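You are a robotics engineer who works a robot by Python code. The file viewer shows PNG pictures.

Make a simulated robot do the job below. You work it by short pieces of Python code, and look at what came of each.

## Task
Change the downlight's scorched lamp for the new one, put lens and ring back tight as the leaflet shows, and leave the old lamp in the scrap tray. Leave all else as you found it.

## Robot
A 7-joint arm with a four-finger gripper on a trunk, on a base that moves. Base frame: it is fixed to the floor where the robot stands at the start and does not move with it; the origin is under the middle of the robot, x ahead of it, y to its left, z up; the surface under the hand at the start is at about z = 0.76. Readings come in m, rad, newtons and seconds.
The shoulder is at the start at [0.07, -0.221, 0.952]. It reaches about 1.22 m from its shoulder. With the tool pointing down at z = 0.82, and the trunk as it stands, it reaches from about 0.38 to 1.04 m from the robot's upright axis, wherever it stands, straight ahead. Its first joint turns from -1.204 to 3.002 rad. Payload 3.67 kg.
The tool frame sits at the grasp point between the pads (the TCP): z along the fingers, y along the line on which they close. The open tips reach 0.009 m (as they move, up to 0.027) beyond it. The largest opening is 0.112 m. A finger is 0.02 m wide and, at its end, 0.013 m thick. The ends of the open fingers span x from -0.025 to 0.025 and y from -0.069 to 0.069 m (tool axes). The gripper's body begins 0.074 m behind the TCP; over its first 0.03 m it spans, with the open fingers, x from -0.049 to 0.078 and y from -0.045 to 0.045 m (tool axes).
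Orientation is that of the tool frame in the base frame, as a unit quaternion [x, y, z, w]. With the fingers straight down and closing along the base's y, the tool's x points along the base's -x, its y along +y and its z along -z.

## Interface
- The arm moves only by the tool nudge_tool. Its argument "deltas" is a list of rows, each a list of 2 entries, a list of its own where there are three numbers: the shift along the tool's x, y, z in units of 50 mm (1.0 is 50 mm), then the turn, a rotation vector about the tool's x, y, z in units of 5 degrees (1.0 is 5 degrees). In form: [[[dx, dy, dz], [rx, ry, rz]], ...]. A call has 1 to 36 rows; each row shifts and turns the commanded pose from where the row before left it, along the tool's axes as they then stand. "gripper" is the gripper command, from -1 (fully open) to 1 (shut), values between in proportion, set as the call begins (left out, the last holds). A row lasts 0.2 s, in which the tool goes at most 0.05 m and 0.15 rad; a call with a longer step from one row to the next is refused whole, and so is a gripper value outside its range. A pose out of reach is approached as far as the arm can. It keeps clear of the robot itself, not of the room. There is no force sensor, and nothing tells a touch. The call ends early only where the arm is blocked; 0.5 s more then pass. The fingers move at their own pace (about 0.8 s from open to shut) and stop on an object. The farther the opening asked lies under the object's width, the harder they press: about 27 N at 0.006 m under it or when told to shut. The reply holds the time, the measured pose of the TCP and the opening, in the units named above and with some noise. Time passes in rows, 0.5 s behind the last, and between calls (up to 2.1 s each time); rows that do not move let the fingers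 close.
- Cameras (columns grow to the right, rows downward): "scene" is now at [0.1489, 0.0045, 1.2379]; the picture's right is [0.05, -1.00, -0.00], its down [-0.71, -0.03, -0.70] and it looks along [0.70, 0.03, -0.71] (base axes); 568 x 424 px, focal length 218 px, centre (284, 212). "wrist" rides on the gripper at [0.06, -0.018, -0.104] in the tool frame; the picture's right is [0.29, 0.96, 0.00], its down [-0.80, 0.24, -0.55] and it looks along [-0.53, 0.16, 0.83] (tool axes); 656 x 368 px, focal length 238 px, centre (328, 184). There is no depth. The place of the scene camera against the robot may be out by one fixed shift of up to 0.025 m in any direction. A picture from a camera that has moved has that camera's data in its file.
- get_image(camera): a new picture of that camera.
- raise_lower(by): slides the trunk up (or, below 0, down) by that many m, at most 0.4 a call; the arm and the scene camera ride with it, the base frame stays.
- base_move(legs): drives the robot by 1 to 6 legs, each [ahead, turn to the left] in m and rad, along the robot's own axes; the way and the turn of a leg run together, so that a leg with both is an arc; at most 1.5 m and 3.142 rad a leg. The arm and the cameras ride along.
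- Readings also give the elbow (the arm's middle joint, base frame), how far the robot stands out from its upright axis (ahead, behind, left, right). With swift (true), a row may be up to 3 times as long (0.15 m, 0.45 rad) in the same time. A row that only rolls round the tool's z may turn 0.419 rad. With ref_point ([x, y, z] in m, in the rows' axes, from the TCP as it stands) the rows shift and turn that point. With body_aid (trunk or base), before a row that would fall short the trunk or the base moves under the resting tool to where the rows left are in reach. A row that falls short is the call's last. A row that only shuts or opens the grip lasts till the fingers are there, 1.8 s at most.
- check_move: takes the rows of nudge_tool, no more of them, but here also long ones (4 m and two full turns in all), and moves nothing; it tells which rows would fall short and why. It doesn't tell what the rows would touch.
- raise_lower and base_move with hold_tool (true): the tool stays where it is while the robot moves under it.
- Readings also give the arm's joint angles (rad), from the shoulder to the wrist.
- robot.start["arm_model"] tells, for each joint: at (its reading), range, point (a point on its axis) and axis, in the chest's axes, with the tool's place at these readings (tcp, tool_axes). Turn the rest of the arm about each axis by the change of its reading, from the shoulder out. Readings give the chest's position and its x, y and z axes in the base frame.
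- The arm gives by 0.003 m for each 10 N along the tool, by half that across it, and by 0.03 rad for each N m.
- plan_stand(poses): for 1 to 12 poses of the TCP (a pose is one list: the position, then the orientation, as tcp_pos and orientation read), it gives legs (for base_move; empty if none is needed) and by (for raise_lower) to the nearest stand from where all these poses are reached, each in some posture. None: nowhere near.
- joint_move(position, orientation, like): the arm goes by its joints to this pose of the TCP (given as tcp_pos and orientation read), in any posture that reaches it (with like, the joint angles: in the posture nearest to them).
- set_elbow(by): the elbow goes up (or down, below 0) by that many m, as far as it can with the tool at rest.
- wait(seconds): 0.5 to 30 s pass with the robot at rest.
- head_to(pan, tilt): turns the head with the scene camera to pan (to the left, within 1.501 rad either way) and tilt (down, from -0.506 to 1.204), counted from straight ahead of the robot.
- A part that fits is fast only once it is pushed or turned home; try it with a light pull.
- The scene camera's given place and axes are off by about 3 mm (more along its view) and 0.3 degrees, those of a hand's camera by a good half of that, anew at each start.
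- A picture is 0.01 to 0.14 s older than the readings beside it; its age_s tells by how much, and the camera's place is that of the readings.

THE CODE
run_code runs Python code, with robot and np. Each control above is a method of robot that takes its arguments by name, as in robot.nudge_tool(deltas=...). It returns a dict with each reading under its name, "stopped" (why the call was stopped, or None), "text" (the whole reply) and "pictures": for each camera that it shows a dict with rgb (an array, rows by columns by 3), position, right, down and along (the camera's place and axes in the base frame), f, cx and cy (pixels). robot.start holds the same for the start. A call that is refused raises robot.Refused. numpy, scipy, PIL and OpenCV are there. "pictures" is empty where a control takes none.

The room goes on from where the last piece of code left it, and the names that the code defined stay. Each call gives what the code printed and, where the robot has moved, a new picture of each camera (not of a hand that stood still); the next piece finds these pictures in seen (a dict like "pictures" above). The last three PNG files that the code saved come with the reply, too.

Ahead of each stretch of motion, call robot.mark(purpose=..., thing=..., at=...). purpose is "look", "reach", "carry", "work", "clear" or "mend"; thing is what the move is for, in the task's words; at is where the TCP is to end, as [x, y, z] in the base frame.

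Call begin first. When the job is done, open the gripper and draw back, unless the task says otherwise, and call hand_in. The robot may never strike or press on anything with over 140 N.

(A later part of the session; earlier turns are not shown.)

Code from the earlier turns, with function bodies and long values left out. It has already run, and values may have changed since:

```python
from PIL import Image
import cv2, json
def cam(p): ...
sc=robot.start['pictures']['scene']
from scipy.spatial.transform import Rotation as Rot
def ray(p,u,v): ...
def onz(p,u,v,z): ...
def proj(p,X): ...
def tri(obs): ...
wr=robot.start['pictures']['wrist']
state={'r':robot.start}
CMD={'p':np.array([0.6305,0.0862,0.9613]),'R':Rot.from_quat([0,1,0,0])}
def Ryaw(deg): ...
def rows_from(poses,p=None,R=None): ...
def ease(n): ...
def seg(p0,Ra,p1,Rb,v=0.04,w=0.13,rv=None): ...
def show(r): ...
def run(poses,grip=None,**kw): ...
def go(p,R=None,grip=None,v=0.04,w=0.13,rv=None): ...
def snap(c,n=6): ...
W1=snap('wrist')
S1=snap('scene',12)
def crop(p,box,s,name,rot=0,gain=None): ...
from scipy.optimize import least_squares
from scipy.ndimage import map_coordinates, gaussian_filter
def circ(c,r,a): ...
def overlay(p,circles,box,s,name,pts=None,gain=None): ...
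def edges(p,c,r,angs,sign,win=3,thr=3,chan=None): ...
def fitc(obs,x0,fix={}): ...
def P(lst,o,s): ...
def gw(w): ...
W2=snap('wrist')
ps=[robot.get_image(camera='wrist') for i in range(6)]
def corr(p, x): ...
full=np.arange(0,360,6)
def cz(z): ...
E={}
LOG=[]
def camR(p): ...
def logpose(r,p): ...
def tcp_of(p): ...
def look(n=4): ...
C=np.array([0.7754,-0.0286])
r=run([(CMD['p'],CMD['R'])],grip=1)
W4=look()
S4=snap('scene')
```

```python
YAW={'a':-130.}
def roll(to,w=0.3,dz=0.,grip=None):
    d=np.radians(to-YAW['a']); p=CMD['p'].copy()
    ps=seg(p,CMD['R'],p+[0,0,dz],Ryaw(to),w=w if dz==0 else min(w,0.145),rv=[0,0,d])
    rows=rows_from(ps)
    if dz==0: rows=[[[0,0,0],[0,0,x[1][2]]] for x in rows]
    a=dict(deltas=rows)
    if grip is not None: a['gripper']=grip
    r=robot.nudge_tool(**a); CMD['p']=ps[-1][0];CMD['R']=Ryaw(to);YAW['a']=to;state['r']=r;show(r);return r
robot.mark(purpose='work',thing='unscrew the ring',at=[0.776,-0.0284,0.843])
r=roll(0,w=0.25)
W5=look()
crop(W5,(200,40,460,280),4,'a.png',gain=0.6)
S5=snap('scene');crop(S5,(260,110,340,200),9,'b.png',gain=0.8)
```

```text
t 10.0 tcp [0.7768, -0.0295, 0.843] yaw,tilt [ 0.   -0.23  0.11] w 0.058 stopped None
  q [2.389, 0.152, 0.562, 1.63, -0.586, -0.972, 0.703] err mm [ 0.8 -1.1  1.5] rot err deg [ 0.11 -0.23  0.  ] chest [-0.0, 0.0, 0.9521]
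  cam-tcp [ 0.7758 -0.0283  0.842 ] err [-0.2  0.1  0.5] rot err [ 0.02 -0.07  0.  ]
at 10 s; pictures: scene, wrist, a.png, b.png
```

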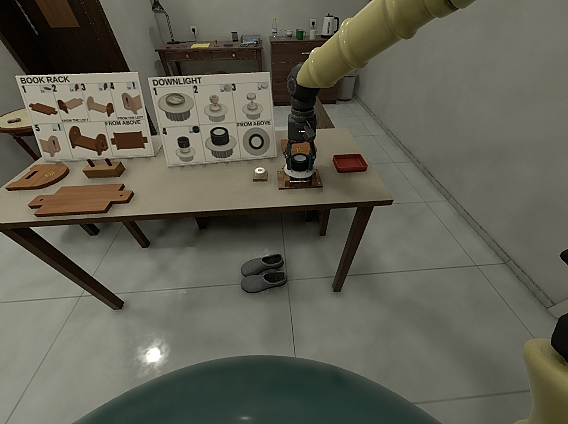

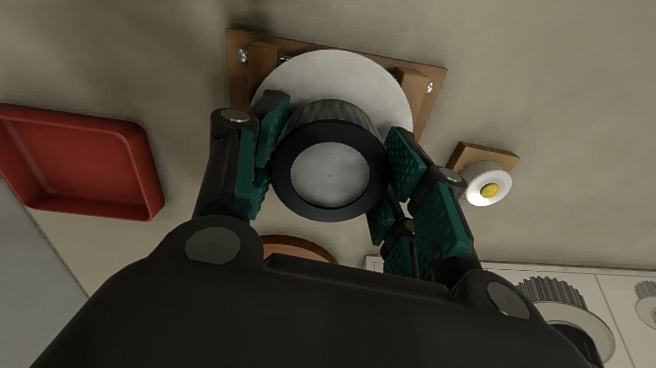

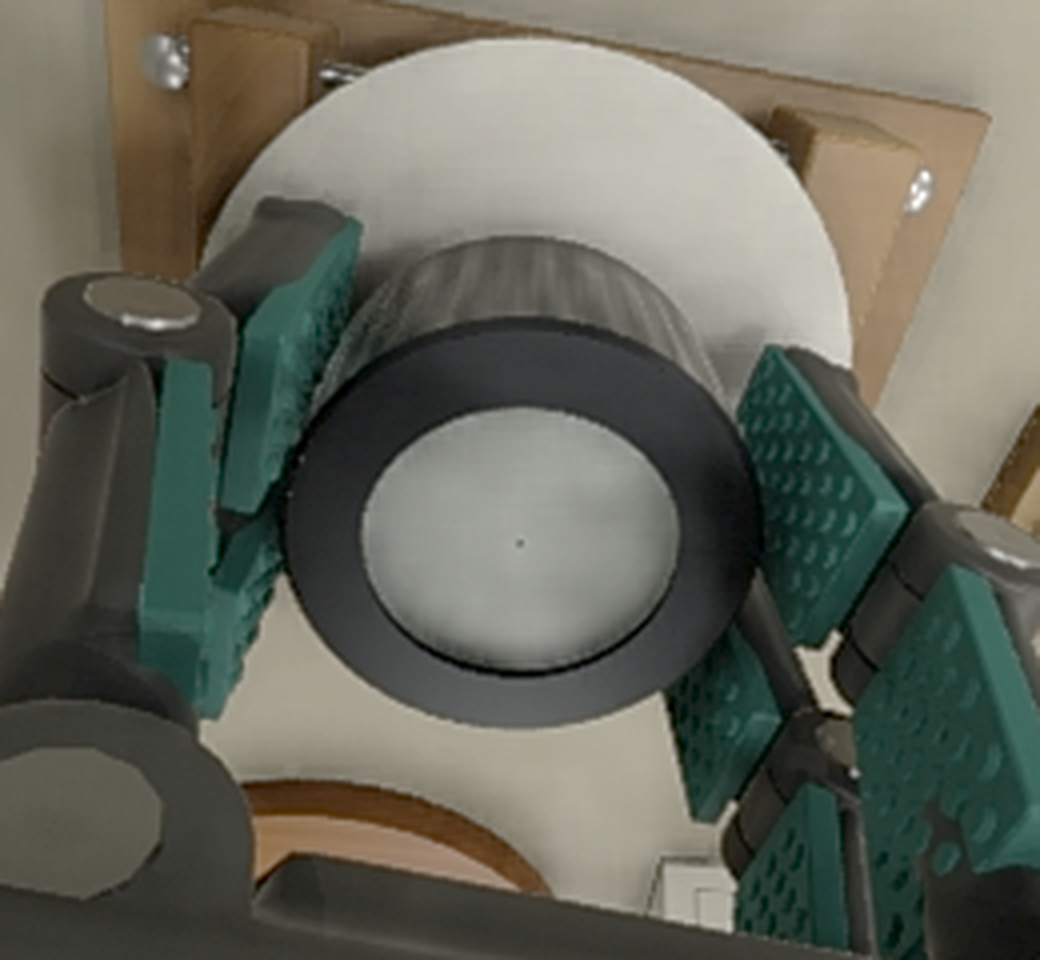

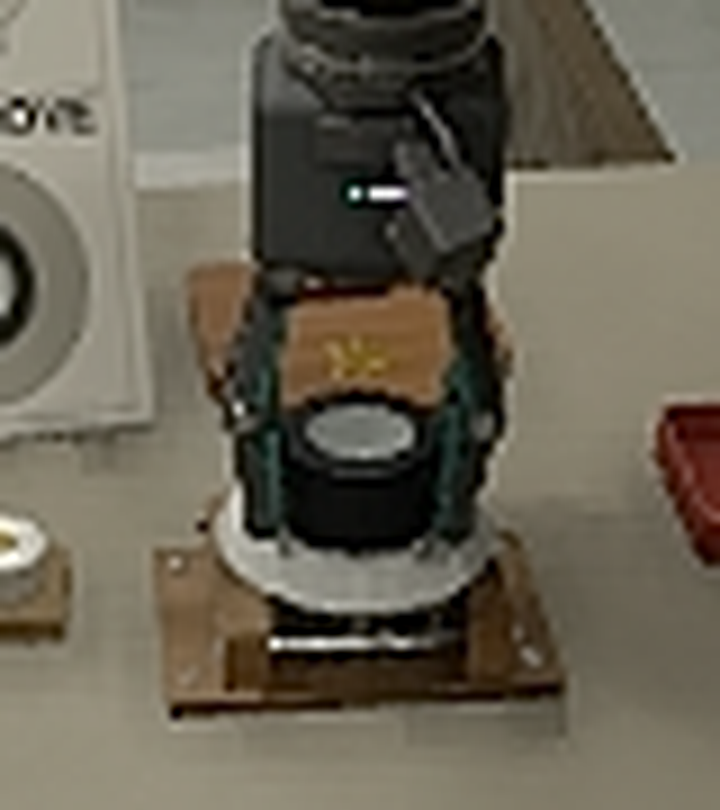

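```python
robot.mark(purpose='work',thing='unscrew the ring',at=[0.776,-0.0284,0.8445])
r=roll(180,dz=0.003)
W6=look()
crop(W6,(200,40,460,280),4,'a.png',gain=0.6)
S6=snap('scene');crop(S6,(260,110,340,200),9,'b.png',gain=0.8)
print(r['text'])
```

```text
t 15.0 tcp [0.7769, -0.0287, 0.8437] yaw,tilt [-1.7966e+02 -1.1000e-01  0.0000e+00] w 0.058 stopped None
  q [2.073, 0.435, 1.087, 1.628, -1.119, -1.316, -2.126] err mm [ 0.9 -0.3 -0.8] rot err deg [-0.   -0.11  0.34] chest [0.0004, 0.0002, 0.952]
  cam-tcp [ 0.7753 -0.0289  0.8442] err [-0.7 -0.5 -0.3] rot err [ 0.   -0.01  0.35]
clock: 15.0
tcp_pos: [0.7769, -0.0287, 0.8437]
orientation: [1.0, 0.003, 0.001, 0.0]
width: 0.058
joint angles: [2.073, 0.435, 1.087, 1.628, -1.119, -1.316, -2.126]
elbow: [0.5032, -0.4116, 1.171]
joints allow a turn about the tool's z of: [5.411, -0.873]
trunk travel left (down, up): [-0.4, 0.44]
robot x, y, heading: [-0.0007, 0.0024, 0.001]
stands out: [0.864, 0.28, 0.3, 0.505]
chest position: [0.0004, 0.0002, 0.952]
chest axes: [[1.0, 0.0, -0.0005], [0.0, 1.0, 0.0001], [0.0005, -0.0001, 1.0]]
head pan, tilt: [0.047, 0.789]
at 15 s; pictures: scene, wrist, a.png, b.png
```

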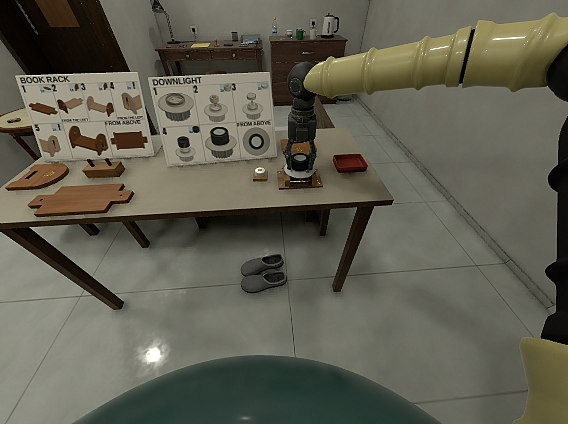

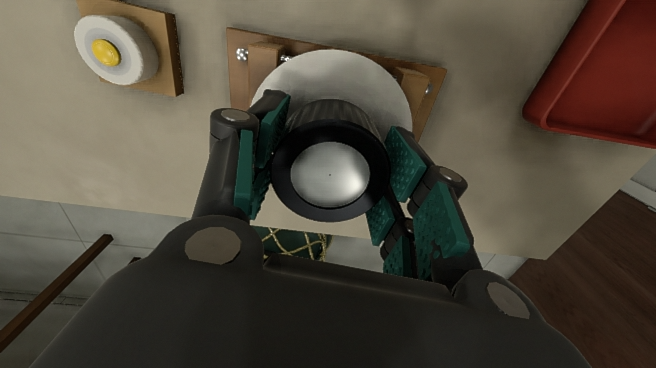

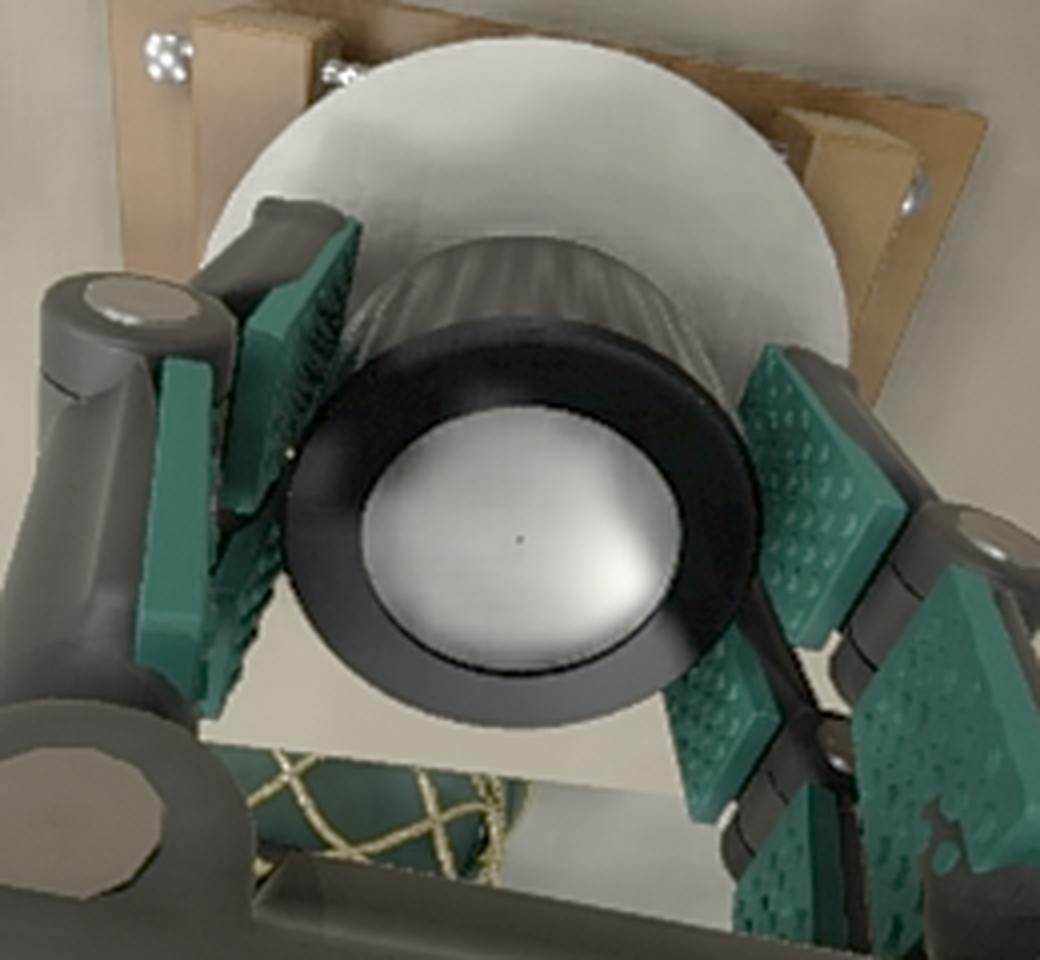

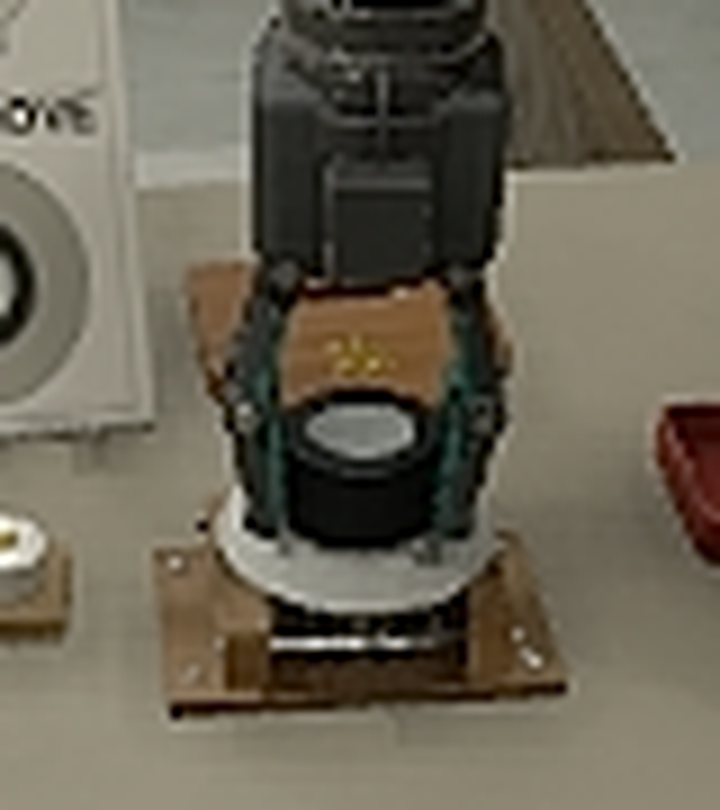

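```python
robot.mark(purpose='work',thing='unscrew the ring',at=[0.776,-0.0284,0.8485])
r=roll(215,dz=0.004)
W7=look()
crop(W7,(200,40,460,280),4,'a.png',gain=0.6)
def dot(p,X,rad=3):
    u,v=proj(p,X); g=gaussian_filter(p['rgb'].astype(float).mean(2),0.6); bg=gaussian_filter(p['rgb'].astype(float).mean(2),2.5)
    d=bg-g; i0,j0=int(v),int(u); sub=d[i0-rad:i0+rad+1,j0-rad:j0+rad+1]; i,j=np.unravel_index(sub.argmax(),sub.shape); i+=i0-rad;j+=j0-rad
    w=np.clip(d[i-1:i+2,j-1:j+2],0,None); yy,xx=np.mgrid[-1:2,-1:2]
    return j+.5+(w*xx).sum()/w.sum(), i+.5+(w*yy).sum()/w.sum(), d[i,j]
D={}
for n in ('W2','W3','W4','W5','W6','W7'):
    D[n]=dot(globals()[n],cz(0.845),4); print(n,np.round(D[n],2),onz(globals()[n],*D[n][:2],0.845).round(4))
```

```text
t 16.5 tcp [0.7769, -0.0287, 0.8439] yaw,tilt [-1.4483e+02 -1.1000e-01  3.0000e-02] w 0.058 stopped None
  q [2.025, 0.457, 1.161, 1.628, -1.171, -1.367, -2.709] err mm [ 0.9 -0.3 -4.6] rot err deg [ 0.03 -0.11  0.17] chest [0.0009, -0.0003, 0.9528]
  cam-tcp [ 0.7761 -0.0287  0.844 ] err [ 0.1 -0.3 -4.5] rot err [-0.01 -0.05  0.17]
W2 [332.12 142.76  30.31] [ 0.7758 -0.0289  0.845 ]
W3 [331.51 177.33  34.55] [ 0.7765 -0.029   0.845 ]
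W4 [330.26 176.4   32.65] [ 0.7761 -0.0293  0.845 ]
W5 [330.04 175.93  26.13] [ 0.7752 -0.0279  0.845 ]
W6 [330.07 174.91  27.77] [ 0.7749 -0.0295  0.845 ]
W7 [330.05 174.78  31.99] [ 0.776  -0.0293  0.845 ]
at 17 s; pictures: scene, wrist, a.png
```

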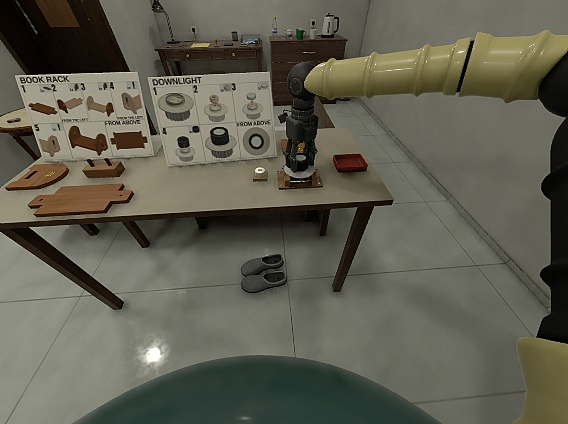

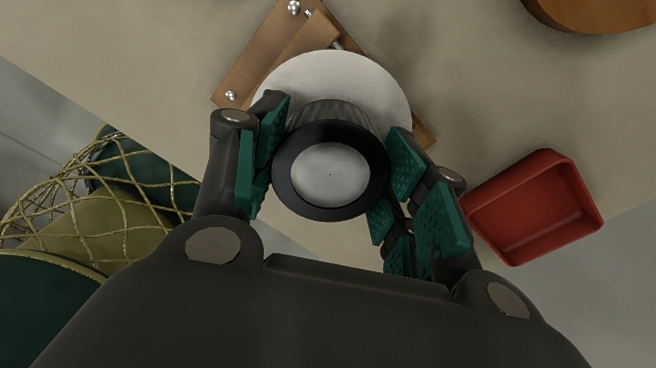

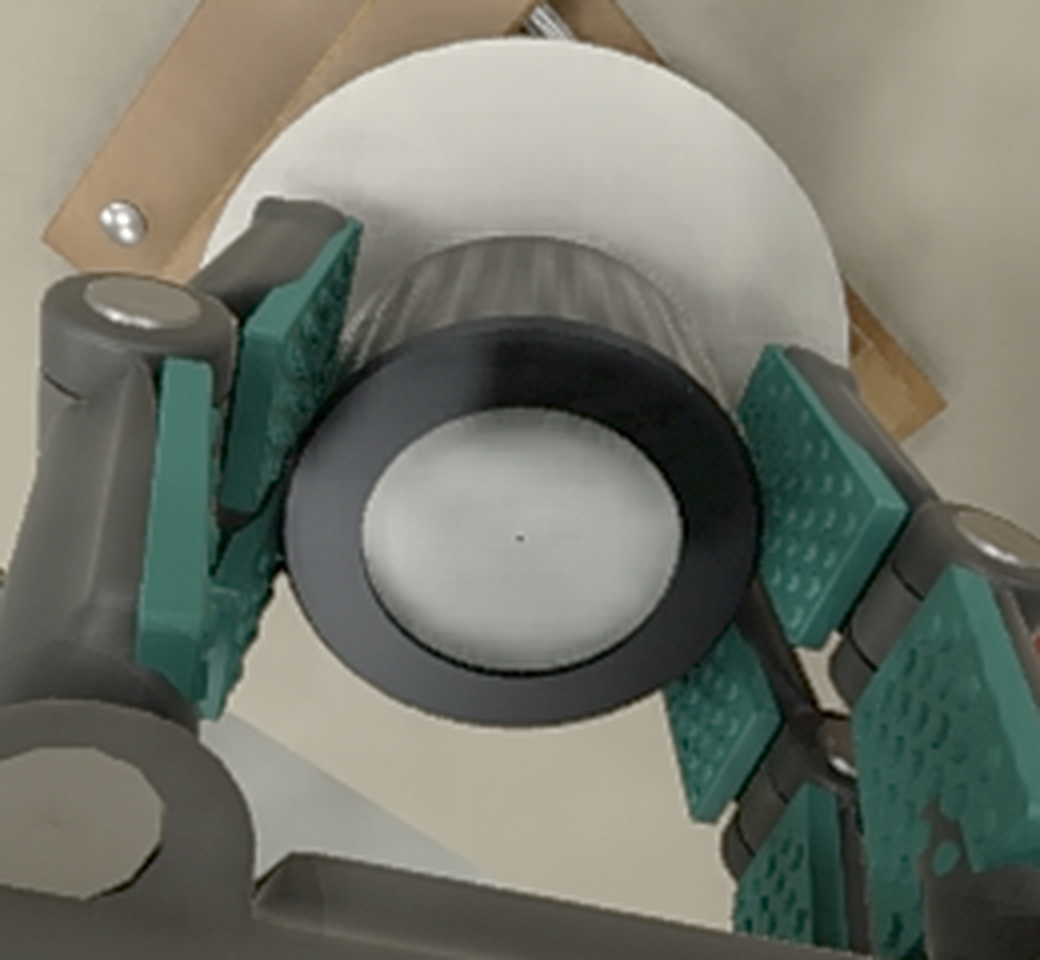

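```python
robot.mark(purpose='reach',thing='ring, new hold for the next turn',at=[0.7758,-0.0286,0.8435])
r=run([(np.array([0.7758,-0.0286,0.8435]),CMD['R']),(np.array([0.7758,-0.0286,0.8435]),CMD['R'])],grip=gw(0.076))
r=roll(-130,w=0.4)
W8=look(); print(dot(W8,cz(0.845),4))
r=run([(CMD['p'],CMD['R'])],grip=1)
W9=look(); print(dot(W9,cz(0.845),4))
robot.mark(purpose='work',thing='unscrew the ring',at=[0.7758,-0.0286,0.847])
r=roll(60,dz=0.0035)
W10=look(); print(dot(W10,cz(0.845),4))
crop(W10,(200,40,460,280),4,'a.png',gain=0.6)
```

```text
t 17.2 tcp [0.7739, -0.03, 0.8409] yaw,tilt [-1.4483e+02 -1.1000e-01  3.0000e-02] w 0.0759 stopped None
  q [2.023, 0.457, 1.159, 1.63, -1.171, -1.365, -2.71] err mm [-1.9 -1.4 -2.6] rot err deg [ 0.03 -0.11  0.17] chest [0.0001, 0.0006, 0.9525]
t 21.0 tcp [0.7755, -0.0288, 0.8435] yaw,tilt [-1.3035e+02  5.0000e-02  1.0000e-01] w 0.0759 stopped None
  q [2.529, -0.23, 0.143, 1.627, 0.134, -0.88, 2.436] err mm [-0.3 -0.2  0. ] rot err deg [ 0.1   0.05 -0.35] chest [0.0005, 0.0002, 0.9523]
  cam-tcp [ 0.7754 -0.0288  0.8429] err [-0.4 -0.2 -0.6] rot err [ 0.05  0.13 -0.28]
(np.float64(331.1319179099569), np.float64(174.63489240406773), np.float64(39.204133947497866))
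t 21.9 tcp [0.7759, -0.0291, 0.8437] yaw,tilt [-1.301e+02  1.000e-01 -5.000e-02] w 0.0588 stopped None
  q [2.531, -0.23, 0.143, 1.628, 0.134, -0.878, 2.435] err mm [ 0.1 -0.5  0.2] rot err deg [-0.05  0.1  -0.1 ] chest [0.0007, -0.0002, 0.9523]
  cam-tcp [ 0.7763 -0.0293  0.8443] err [ 0.5 -0.7  0.8] rot err [ 0.06  0.02 -0.02]
(np.float64(330.0605093077773), np.float64(173.97426003260995), np.float64(27.058417266742737))
t 27.1 tcp [0.7757, -0.0288, 0.8441] yaw,tilt [60.41 -0.14  0.21] w 0.0588 stopped None
  q [2.278, 0.295, 0.775, 1.63, -0.843, -1.101, -0.178] err mm [-0.1 -0.2 -2.9] rot err deg [ 0.21 -0.14  0.41] chest [0.0007, 0.0001, 0.9514]
  cam-tcp [ 0.776  -0.0278  0.8433] err [ 0.2  0.8 -3.7] rot err [ 0.15 -0.09  0.23]
(np.float64(330.07986397142224), np.float64(173.09248521796323), np.float64(29.09884046445552))
at 27 s; pictures: scene, wrist, a.png
```

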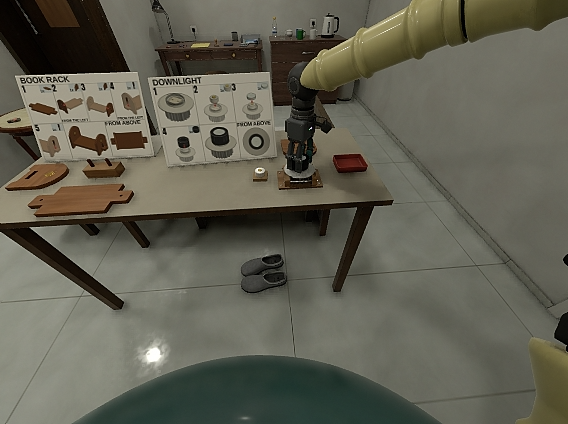

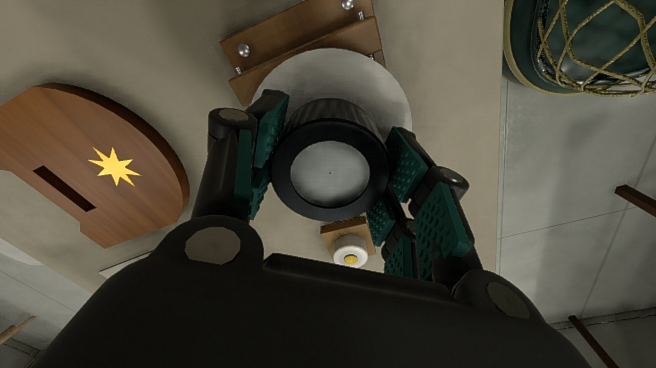

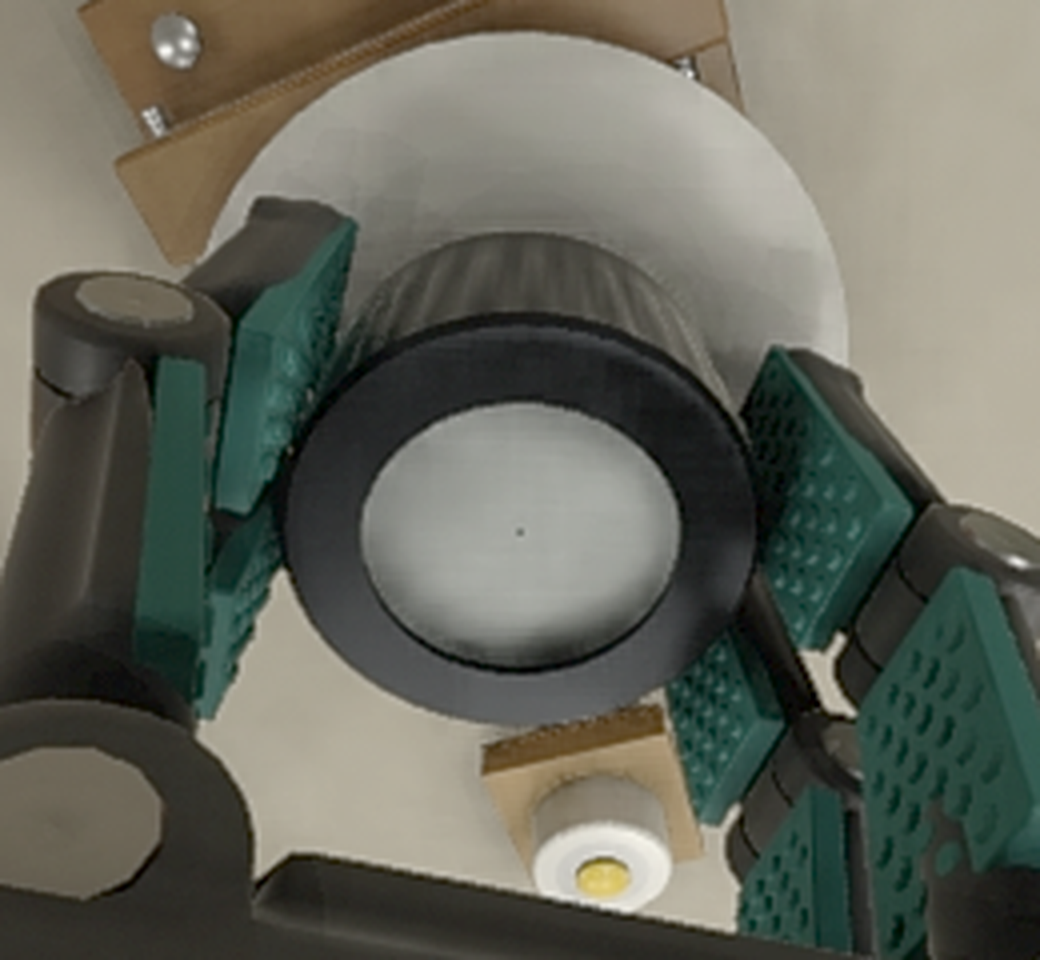

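```python
robot.mark(purpose='work',thing='unscrew the ring',at=[0.7758,-0.0286,0.848])
r=roll(140,dz=0.0008)
W11=look(); d=dot(W11,cz(0.845),4); print(d)
if d[1]>171.5:
    r=roll(215,dz=0.0004)
    W12=look(); d=dot(W12,cz(0.845),4); print(d)
crop(snap('wrist'),(200,40,460,280),4,'a.png',gain=0.6)
```

```text
t 29.5 tcp [0.7753, -0.029, 0.8445] yaw,tilt [1.4001e+02 7.0000e-02 1.5000e-01] w 0.0588 stopped None
  q [2.136, 0.403, 0.998, 1.628, -1.044, -1.257, -1.457] err mm [-0.5 -0.4 -3.3] rot err deg [0.15 0.07 0.01] chest [0.0006, 0.0001, 0.951]
  cam-tcp [ 0.7747 -0.0286  0.8449] err [-1.1 -0.  -2.9] rot err [ 0.12  0.07 -0.04]
(np.float64(330.2189373492789), np.float64(172.61857666484946), np.float64(24.285313136699216))
t 32.0 tcp [0.7755, -0.0299, 0.8461] yaw,tilt [-145.09    0.18   -0.18] w 0.0588 stopped None
  q [2.018, 0.459, 1.171, 1.627, -1.176, -1.377, -2.705] err mm [-0.3 -1.3 -2.1] rot err deg [-0.18  0.18 -0.09] chest [0.0005, -0.0007, 0.9527]
  cam-tcp [ 0.7764 -0.0279  0.8448] err [ 0.6  0.7 -3.4] rot err [-0.04  0.17 -0.06]
(np.float64(329.9003600173185), np.float64(172.32105756053036), np.float64(30.909502919782227))
at 32 s; pictures: scene, wrist, a.png
```

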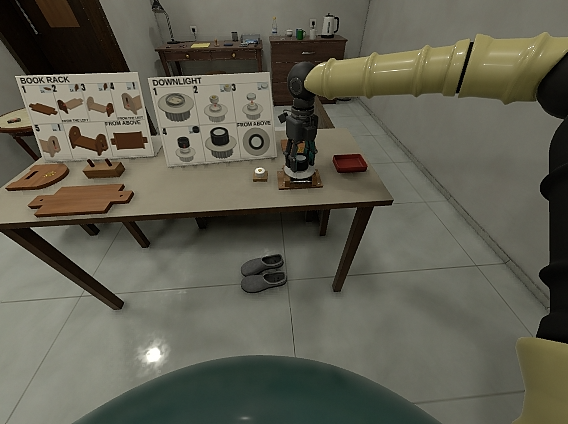

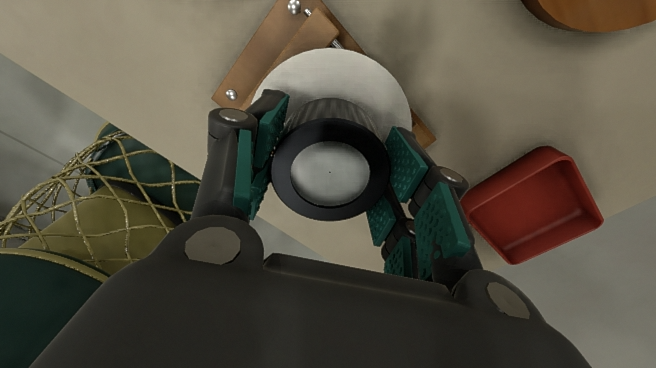

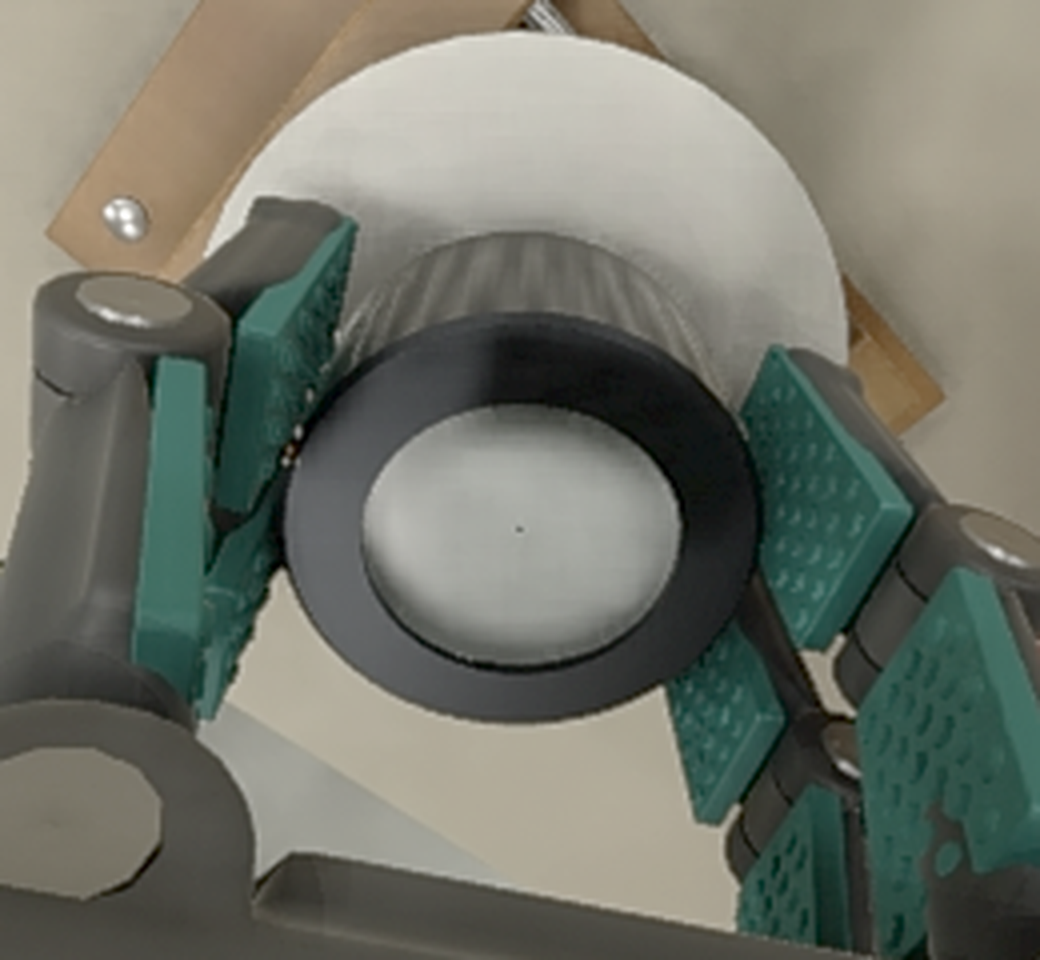

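```python
robot.mark(purpose='reach',thing='ring, new hold for the next turn',at=[0.7758,-0.0288,0.845])
r=run([(np.array([0.7758,-0.0288,0.845]),CMD['R'])]*2,grip=gw(0.076))
r=roll(-130,w=0.4)
r=run([(CMD['p'],CMD['R'])],grip=1)
W13=look(); d0=dot(W13,cz(0.845),4); print(d0)
robot.mark(purpose='work',thing='unscrew the ring',at=[0.7758,-0.0288,0.849])
for to,dz in ((0,0.004),(110,0.0005),(215,0.0005)):
    r=roll(to,dz=dz)
    W14=look(); d=dot(W14,cz(0.845),4); print(to,d)
    if d0[1]-d[1]>(to+130)*0.0048+1.5: print('free'); break
crop(W14,(200,40,460,280),4,'a.png',gain=0.6)
```

```text
t 32.7 tcp [0.7754, -0.0297, 0.8464] yaw,tilt [-144.98    0.     -0.  ] w 0.076 stopped None
  q [2.018, 0.459, 1.171, 1.627, -1.176, -1.374, -2.707] err mm [-0.4 -0.9  1.4] rot err deg [-0.   -0.    0.02] chest [0.0002, -0.0008, 0.9528]
t 36.6 tcp [0.7762, -0.0299, 0.8455] yaw,tilt [-130.1     0.2     0.16] w 0.076 stopped None
  q [2.529, -0.216, 0.152, 1.627, 0.12, -0.878, 2.442] err mm [ 0.4 -1.1  0.5] rot err deg [ 0.16  0.2  -0.1 ] chest [0.0001, -0.0009, 0.9523]
t 37.6 tcp [0.7758, -0.0296, 0.8455] yaw,tilt [-1.2995e+02 -5.0000e-02 -1.0000e-01] w 0.0583 stopped None
  q [2.529, -0.223, 0.15, 1.625, 0.119, -0.88, 2.445] err mm [ 0.  -0.8  0.5] rot err deg [-0.1  -0.05  0.05] chest [0.0, -0.0006, 0.9523]
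  cam-tcp [ 0.7762 -0.0287  0.845 ] err [0.4 0.1 0. ] rot err [-0.06  0.03  0.07]
(np.float64(330.1610636585133), np.float64(172.6664416078383), np.float64(38.7517651628485))
t 41.4 tcp [0.7764, -0.0298, 0.8454] yaw,tilt [ 0.23 -0.11  0.  ] w 0.0583 stopped None
  q [2.381, 0.175, 0.592, 1.628, -0.625, -0.995, 0.726] err mm [ 0.6 -1.  -3.6] rot err deg [ 0.   -0.11  0.23] chest [-0.0007, 0.0006, 0.9505]
  cam-tcp [ 0.7753 -0.0281  0.8448] err [-0.5  0.7 -4.2] rot err [ 0.03 -0.06  0.26]
0 (np.float64(330.31938640750394), np.float64(172.12804538268855), np.float64(33.94868120479278))
t 44.7 tcp [0.7762, -0.0296, 0.8459] yaw,tilt [109.95   0.12   0.23] w 0.0583 stopped None
  q [2.18, 0.377, 0.932, 1.628, -0.988, -1.211, -0.963] err mm [ 0.4 -0.8 -3.6] rot err deg [ 0.23  0.12 -0.05] chest [0.0002, 0.0005, 0.9516]
  cam-tcp [ 0.7765 -0.0293  0.8467] err [ 0.7 -0.5 -2.8] rot err [ 0.12 -0.03 -0.01]
110 (np.float64(330.1180182972965), np.float64(171.6283462870363), np.float64(25.79034952626911))
t 47.8 tcp [0.776, -0.0308, 0.8475] yaw,tilt [-1.4447e+02  1.1000e-01 -3.0000e-02] w 0.0583 stopped None
  q [2.016, 0.461, 1.178, 1.627, -1.178, -1.381, -2.712] err mm [ 0.2 -2.  -2.5] rot err deg [-0.03  0.11  0.53] chest [0.0001, 0.0004, 0.9515]
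  cam-tcp [ 0.7766 -0.0301  0.8473] err [ 0.8 -1.3 -2.7] rot err [-0.08  0.07  0.55]
215 (np.float64(329.9476391439844), np.float64(170.9640728706917), np.float64(22.268790457047345))
at 48 s; pictures: scene, wrist, a.png
```

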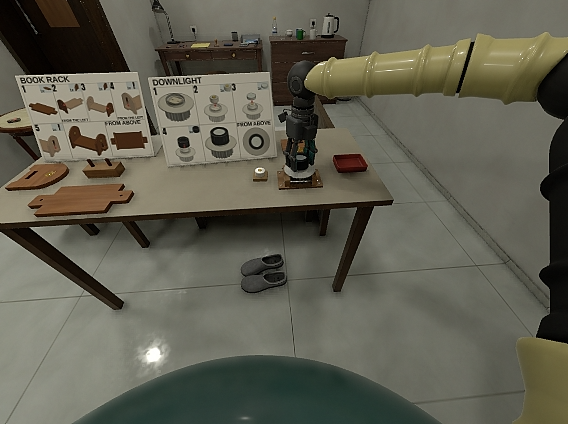

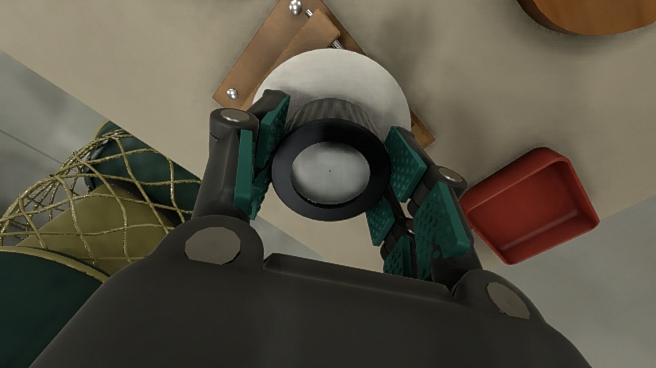

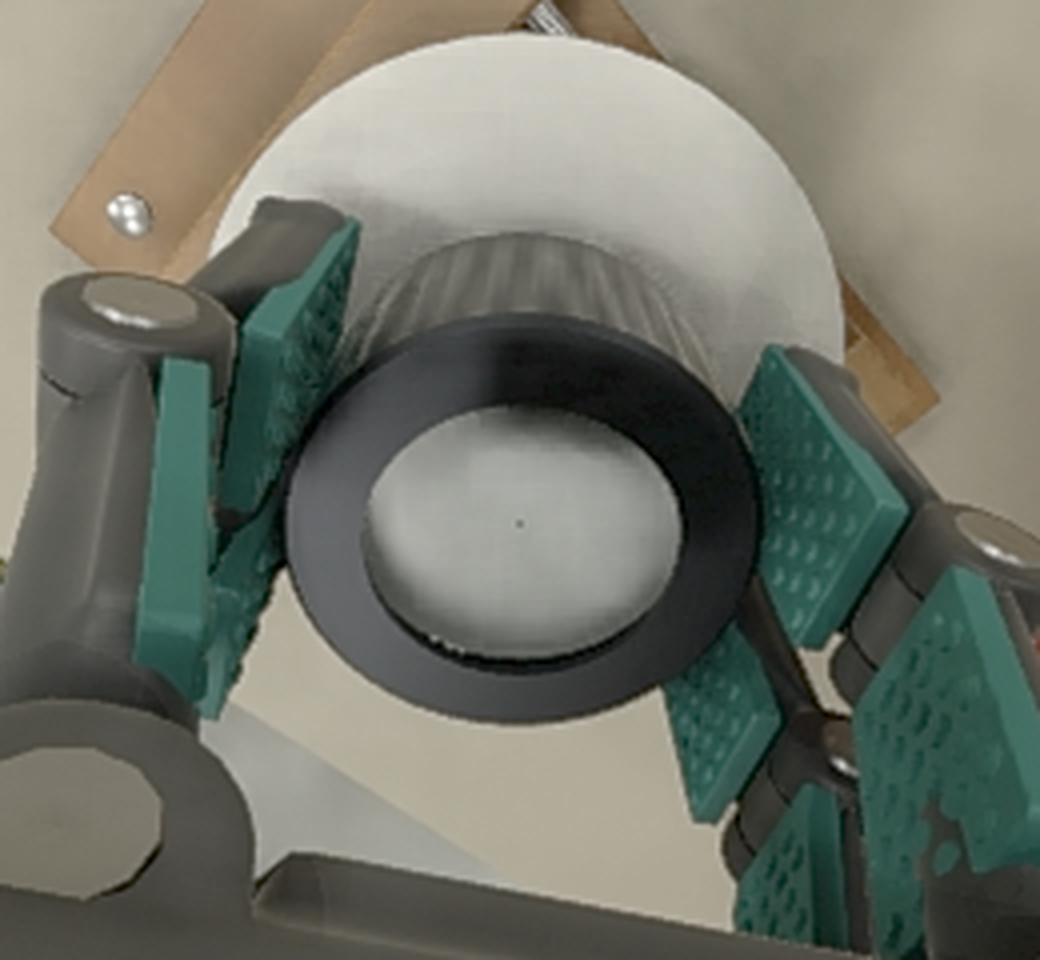

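```python
robot.mark(purpose='reach',thing='ring, new hold for the next turn',at=[0.7758,-0.0288,0.8465])
r=run([(np.array([0.7758,-0.0288,0.8465]),CMD['R'])]*2,grip=gw(0.076))
r=roll(-130,w=0.4)
r=run([(CMD['p'],CMD['R'])],grip=1)
W15=look(); d0=dot(W15,cz(0.845),4); print(d0)
robot.mark(purpose='work',thing='unscrew the ring',at=[0.7758,-0.0288,0.851])
for to,dz in ((0,0.0045),(110,0.0005),(215,0.0005)):
    r=roll(to,dz=dz)
    W16=look(); d=dot(W16,cz(0.845),4); print(to,d)
    if d0[1]-d[1]>(to+130)*0.0048+1.5: print('free'); break
crop(W16,(200,40,460,280),4,'a.png',gain=0.6)
```

```text
t 48.5 tcp [0.7763, -0.0305, 0.8463] yaw,tilt [-1.4498e+02  1.1000e-01 -3.0000e-02] w 0.0759 stopped None
  q [2.014, 0.461, 1.175, 1.628, -1.178, -1.377, -2.704] err mm [ 0.5 -1.7 -0.2] rot err deg [-0.03  0.11  0.02] chest [-0.0003, 0.0003, 0.9516]
t 52.4 tcp [0.7756, -0.03, 0.847] yaw,tilt [-129.95    0.2     0.16] w 0.0759 stopped None
  q [2.527, -0.202, 0.168, 1.628, 0.091, -0.878, 2.463] err mm [-0.2 -1.2  0.5] rot err deg [0.16 0.2  0.05] chest [0.0002, -0.0003, 0.9523]
t 53.4 tcp [0.7756, -0.0284, 0.8464] yaw,tilt [-1.2984e+02 -1.0000e-01  5.0000e-02] w 0.0579 stopped None
  q [2.529, -0.206, 0.166, 1.63, 0.091, -0.873, 2.464] err mm [-0.2  0.4 -0.1] rot err deg [ 0.05 -0.1   0.16] chest [0.0004, -0.0004, 0.9523]
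  cam-tcp [ 0.7768 -0.0296  0.8462] err [ 1.  -0.8 -0.3] rot err [-0.01 -0.16  0.14]
(np.float64(330.0318549369914), np.float64(171.56748064043651), np.float64(21.13886028203285))
t 57.3 tcp [0.7748, -0.0304, 0.8497] yaw,tilt [0.11 0.   0.11] w 0.0579 stopped None
  q [2.377, 0.187, 0.607, 1.628, -0.641, -1.011, 0.735] err mm [-1.  -1.6 -1.3] rot err deg [0.11 0.   0.11] chest [0.0, 0.0001, 0.9508]
  cam-tcp [ 0.7741 -0.0286  0.8503] err [-1.7  0.2 -0.7] rot err [-0.01 -0.05  0.25]
0 (np.float64(330.920376403437), np.float64(170.2015433369312), np.float64(15.527967733801049))
t 60.6 tcp [0.7757, -0.03, 0.8509] yaw,tilt [ 1.1046e+02 -1.6000e-01  3.0000e-02] w 0.0579 stopped None
  q [2.173, 0.386, 0.951, 1.627, -1.004, -1.23, -0.963] err mm [-0.1 -1.2 -0.6] rot err deg [ 0.03 -0.16  0.46] chest [0.0, -0.0002, 0.9505]
  cam-tcp [ 0.7758 -0.03    0.8498] err [-0.  -1.2 -1.7] rot err [-0.06 -0.15  0.35]
110 (np.float64(328.6679948653637), np.float64(169.1254089910691), np.float64(27.8792821253724))
t 63.8 tcp [0.7754, -0.0302, 0.8507] yaw,tilt [-1.4447e+02  1.1000e-01 -3.0000e-02] w 0.0579 stopped None
  q [2.016, 0.464, 1.183, 1.625, -1.176, -1.386, -2.716] err mm [-0.4 -1.4 -1.3] rot err deg [-0.03  0.11  0.53] chest [0.0004, -0.0011, 0.9527]
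  cam-tcp [ 0.7761 -0.0302  0.8509] err [ 0.3 -1.4 -1.1] rot err [0.05 0.22 0.48]
215 (np.float64(329.36856691677957), np.float64(166.54541919225767), np.float64(27.17488655190121))
free
at 64 s; pictures: scene, wrist, a.png
```

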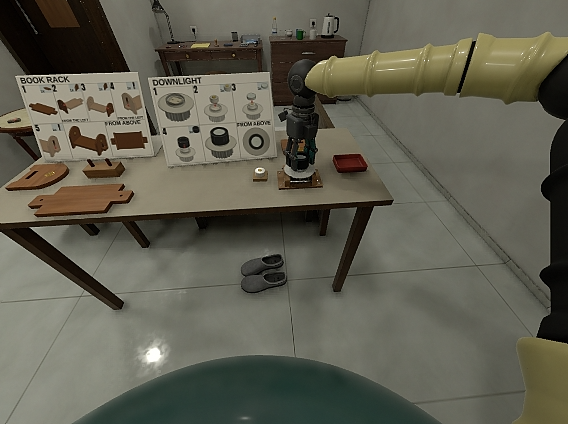

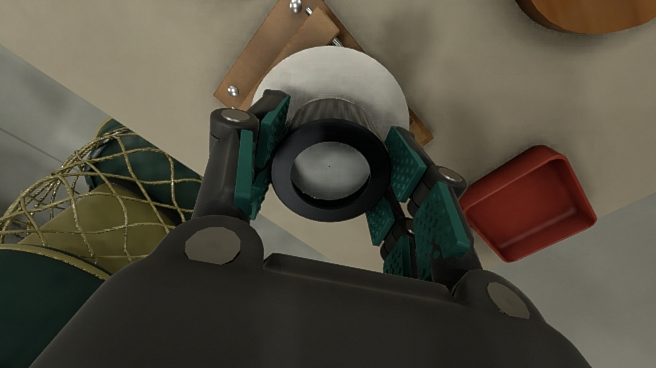

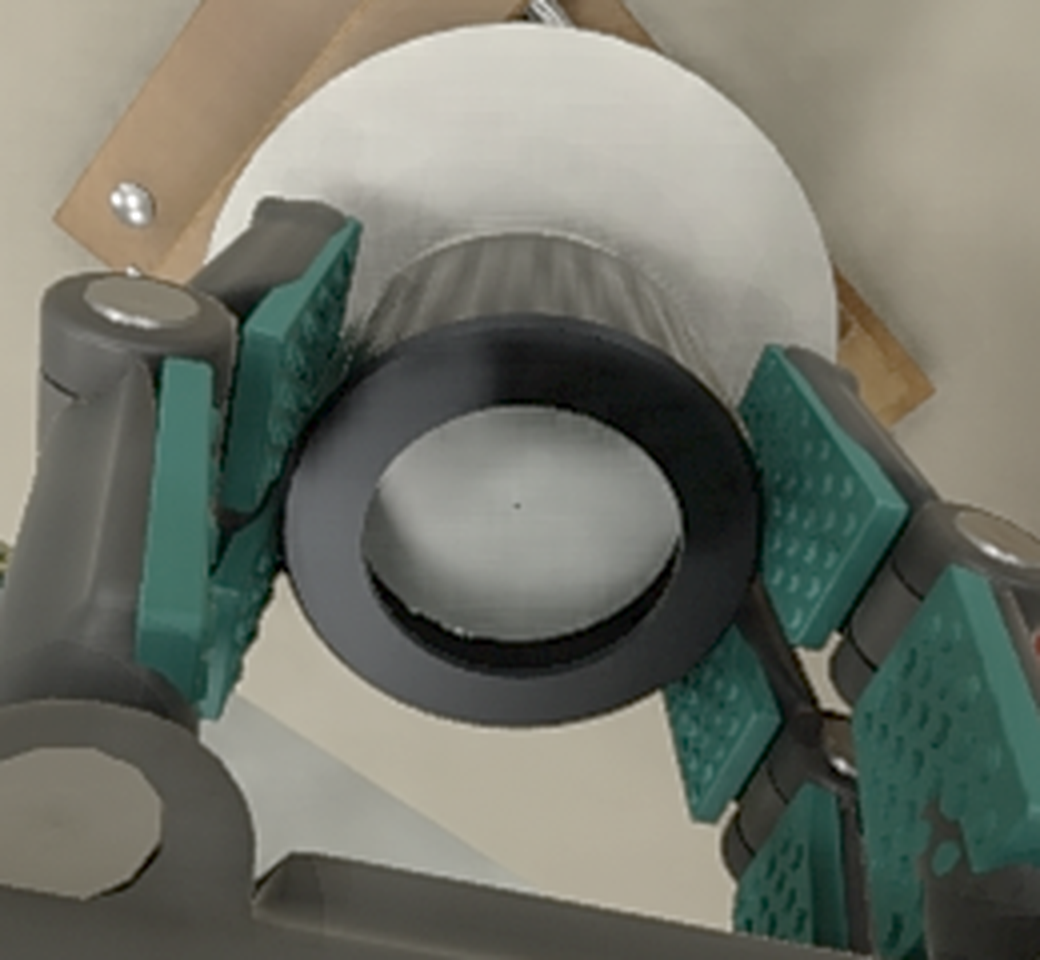

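```python
def ortho(p,z,xr,yr,res=0.001):
    xs=np.arange(xr[1],xr[0],-res)-res/2; ys=np.arange(yr[1],yr[0],-res)-res/2
    X,Y=np.meshgrid(xs,ys,indexing='ij'); uv=proj(p,np.stack([X,Y,np.full_like(X,z)],-1)).astype(np.float32)-0.5
    return cv2.remap(p['rgb'],uv[...,0],uv[...,1],cv2.INTER_CUBIC)
def grid(im,xr,yr,res,st):
    im=im.copy()
    for x in np.arange(np.ceil(xr[0]/st)*st,xr[1],st):
        i=int((xr[1]-x)/res); cv2.line(im,(0,i),(im.shape[1],i),(0,255,255),1); cv2.putText(im,'%.3f'%x,(2,i-2),0,0.45,(0,0,255),1)
    for y in np.arange(np.ceil(yr[0]/st)*st,yr[1],st):
        j=int((yr[1]-y)/res); cv2.line(im,(j,0),(j,im.shape[0]),(0,255,255),1); cv2.putText(im,'%.3f'%y,(j+2,12),0,0.45,(0,0,255),1)
    return im
# scene camera shift from points known by the wrist camera
pts=[([0.784,0.1107,0.7887],(240+159/8,125+359/8)),([0.7311,0.0318,0.7654],(240+328/8,125+480/8)),([0.802,0.0419,0.7663],(240+316/8,125+380/8)),([0.7757,-0.0289,0.8455],(240+480/8,125+264/8)),([0.7157,0.0399,0.761],(240+313/8,125+505/8))]
for X,uv in pts: print(proj(sc,X)-uv)
def sh(p,d): q=dict(p); q['position']=np.array(p['position'])+d; return q
s=least_squares(lambda d: np.concatenate([np.concatenate([proj(sh(sc,d),X)-uv for X,uv in pts]),d*20]),np.zeros(3)); print(s.x,s.fun.round(2)); SOFF=s.x
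xr=(0.58,1.08);yr=(-0.4,0.5)
Image.fromarray(grid(ortho(sh(S1,SOFF),0.753,xr,yr,0.00075),xr,yr,0.00075,0.1)).save('a.png')
Image.fromarray(grid(ortho(W1,0.753,xr,yr,0.00075),xr,yr,0.00075,0.1)).save('b.png')
```

```text
[2.59849354 3.26007746]
[3.09211418 3.439987  ]
[2.74154831 3.37795602]
[3.12197033 3.45141872]
[2.36592535 4.13281808]
[-0.014956   -0.01045846 -0.00375463] [ 0.1  -0.14  0.28 -0.23  0.12  0.06 -0.01 -0.05 -0.45  0.38 -0.3  -0.21
 -0.08]
at 64 s; pictures: a.png, b.png
```

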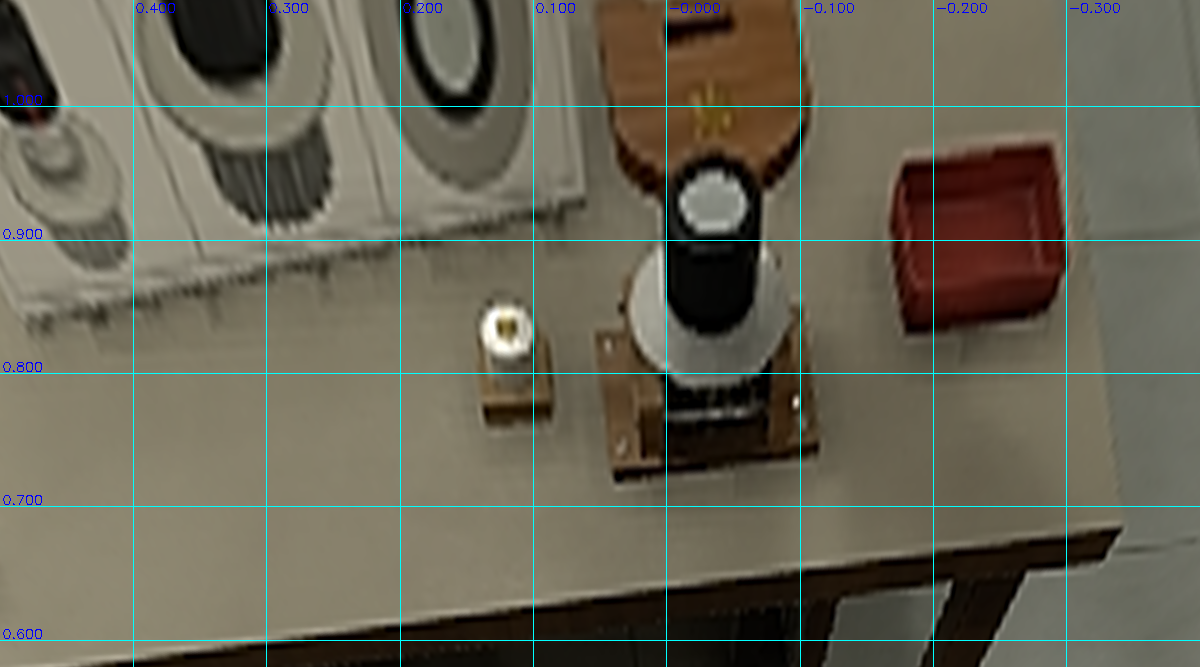

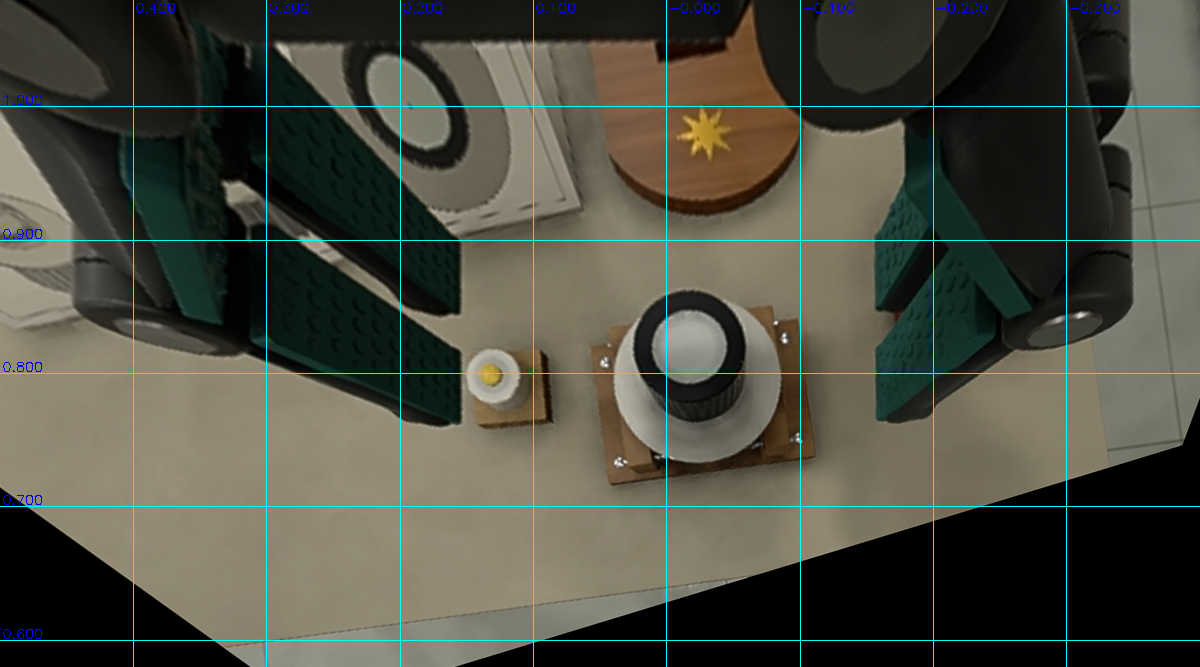

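```python
crop(W6,(60,0,220,110),7,'a.png',gain=0.7)
crop(W10,(290,200,400,280),9,'b.png',gain=0.7)
crop(W5,(420,120,540,220),8,'c.png',gain=0.7)
for W,zt in ((W4,0.8455),(W2,0.8455)):
    e=edges(W,cz(0.81),0.0297,full,1,thr=20,win=2)
    e=e[e[:,1]<e[:,1].min()+8]
    for z in (0.806,0.808,0.81,0.812): print(z,len(e),np.mean([np.linalg.norm(onz(W,u,v,z)[:2]-onz(W,*dot(W,cz(0.845),4)[:2],0.845)[:2]) for u,v in e]).round(4))
```

```text
0.806 5 0.0283
0.808 5 0.0287
0.81 5 0.0291
0.812 5 0.0295
0.806 12 0.0286
0.808 12 0.0289
0.81 12 0.0292
0.812 12 0.0296
at 64 s; pictures: a.png, b.png, c.png
```

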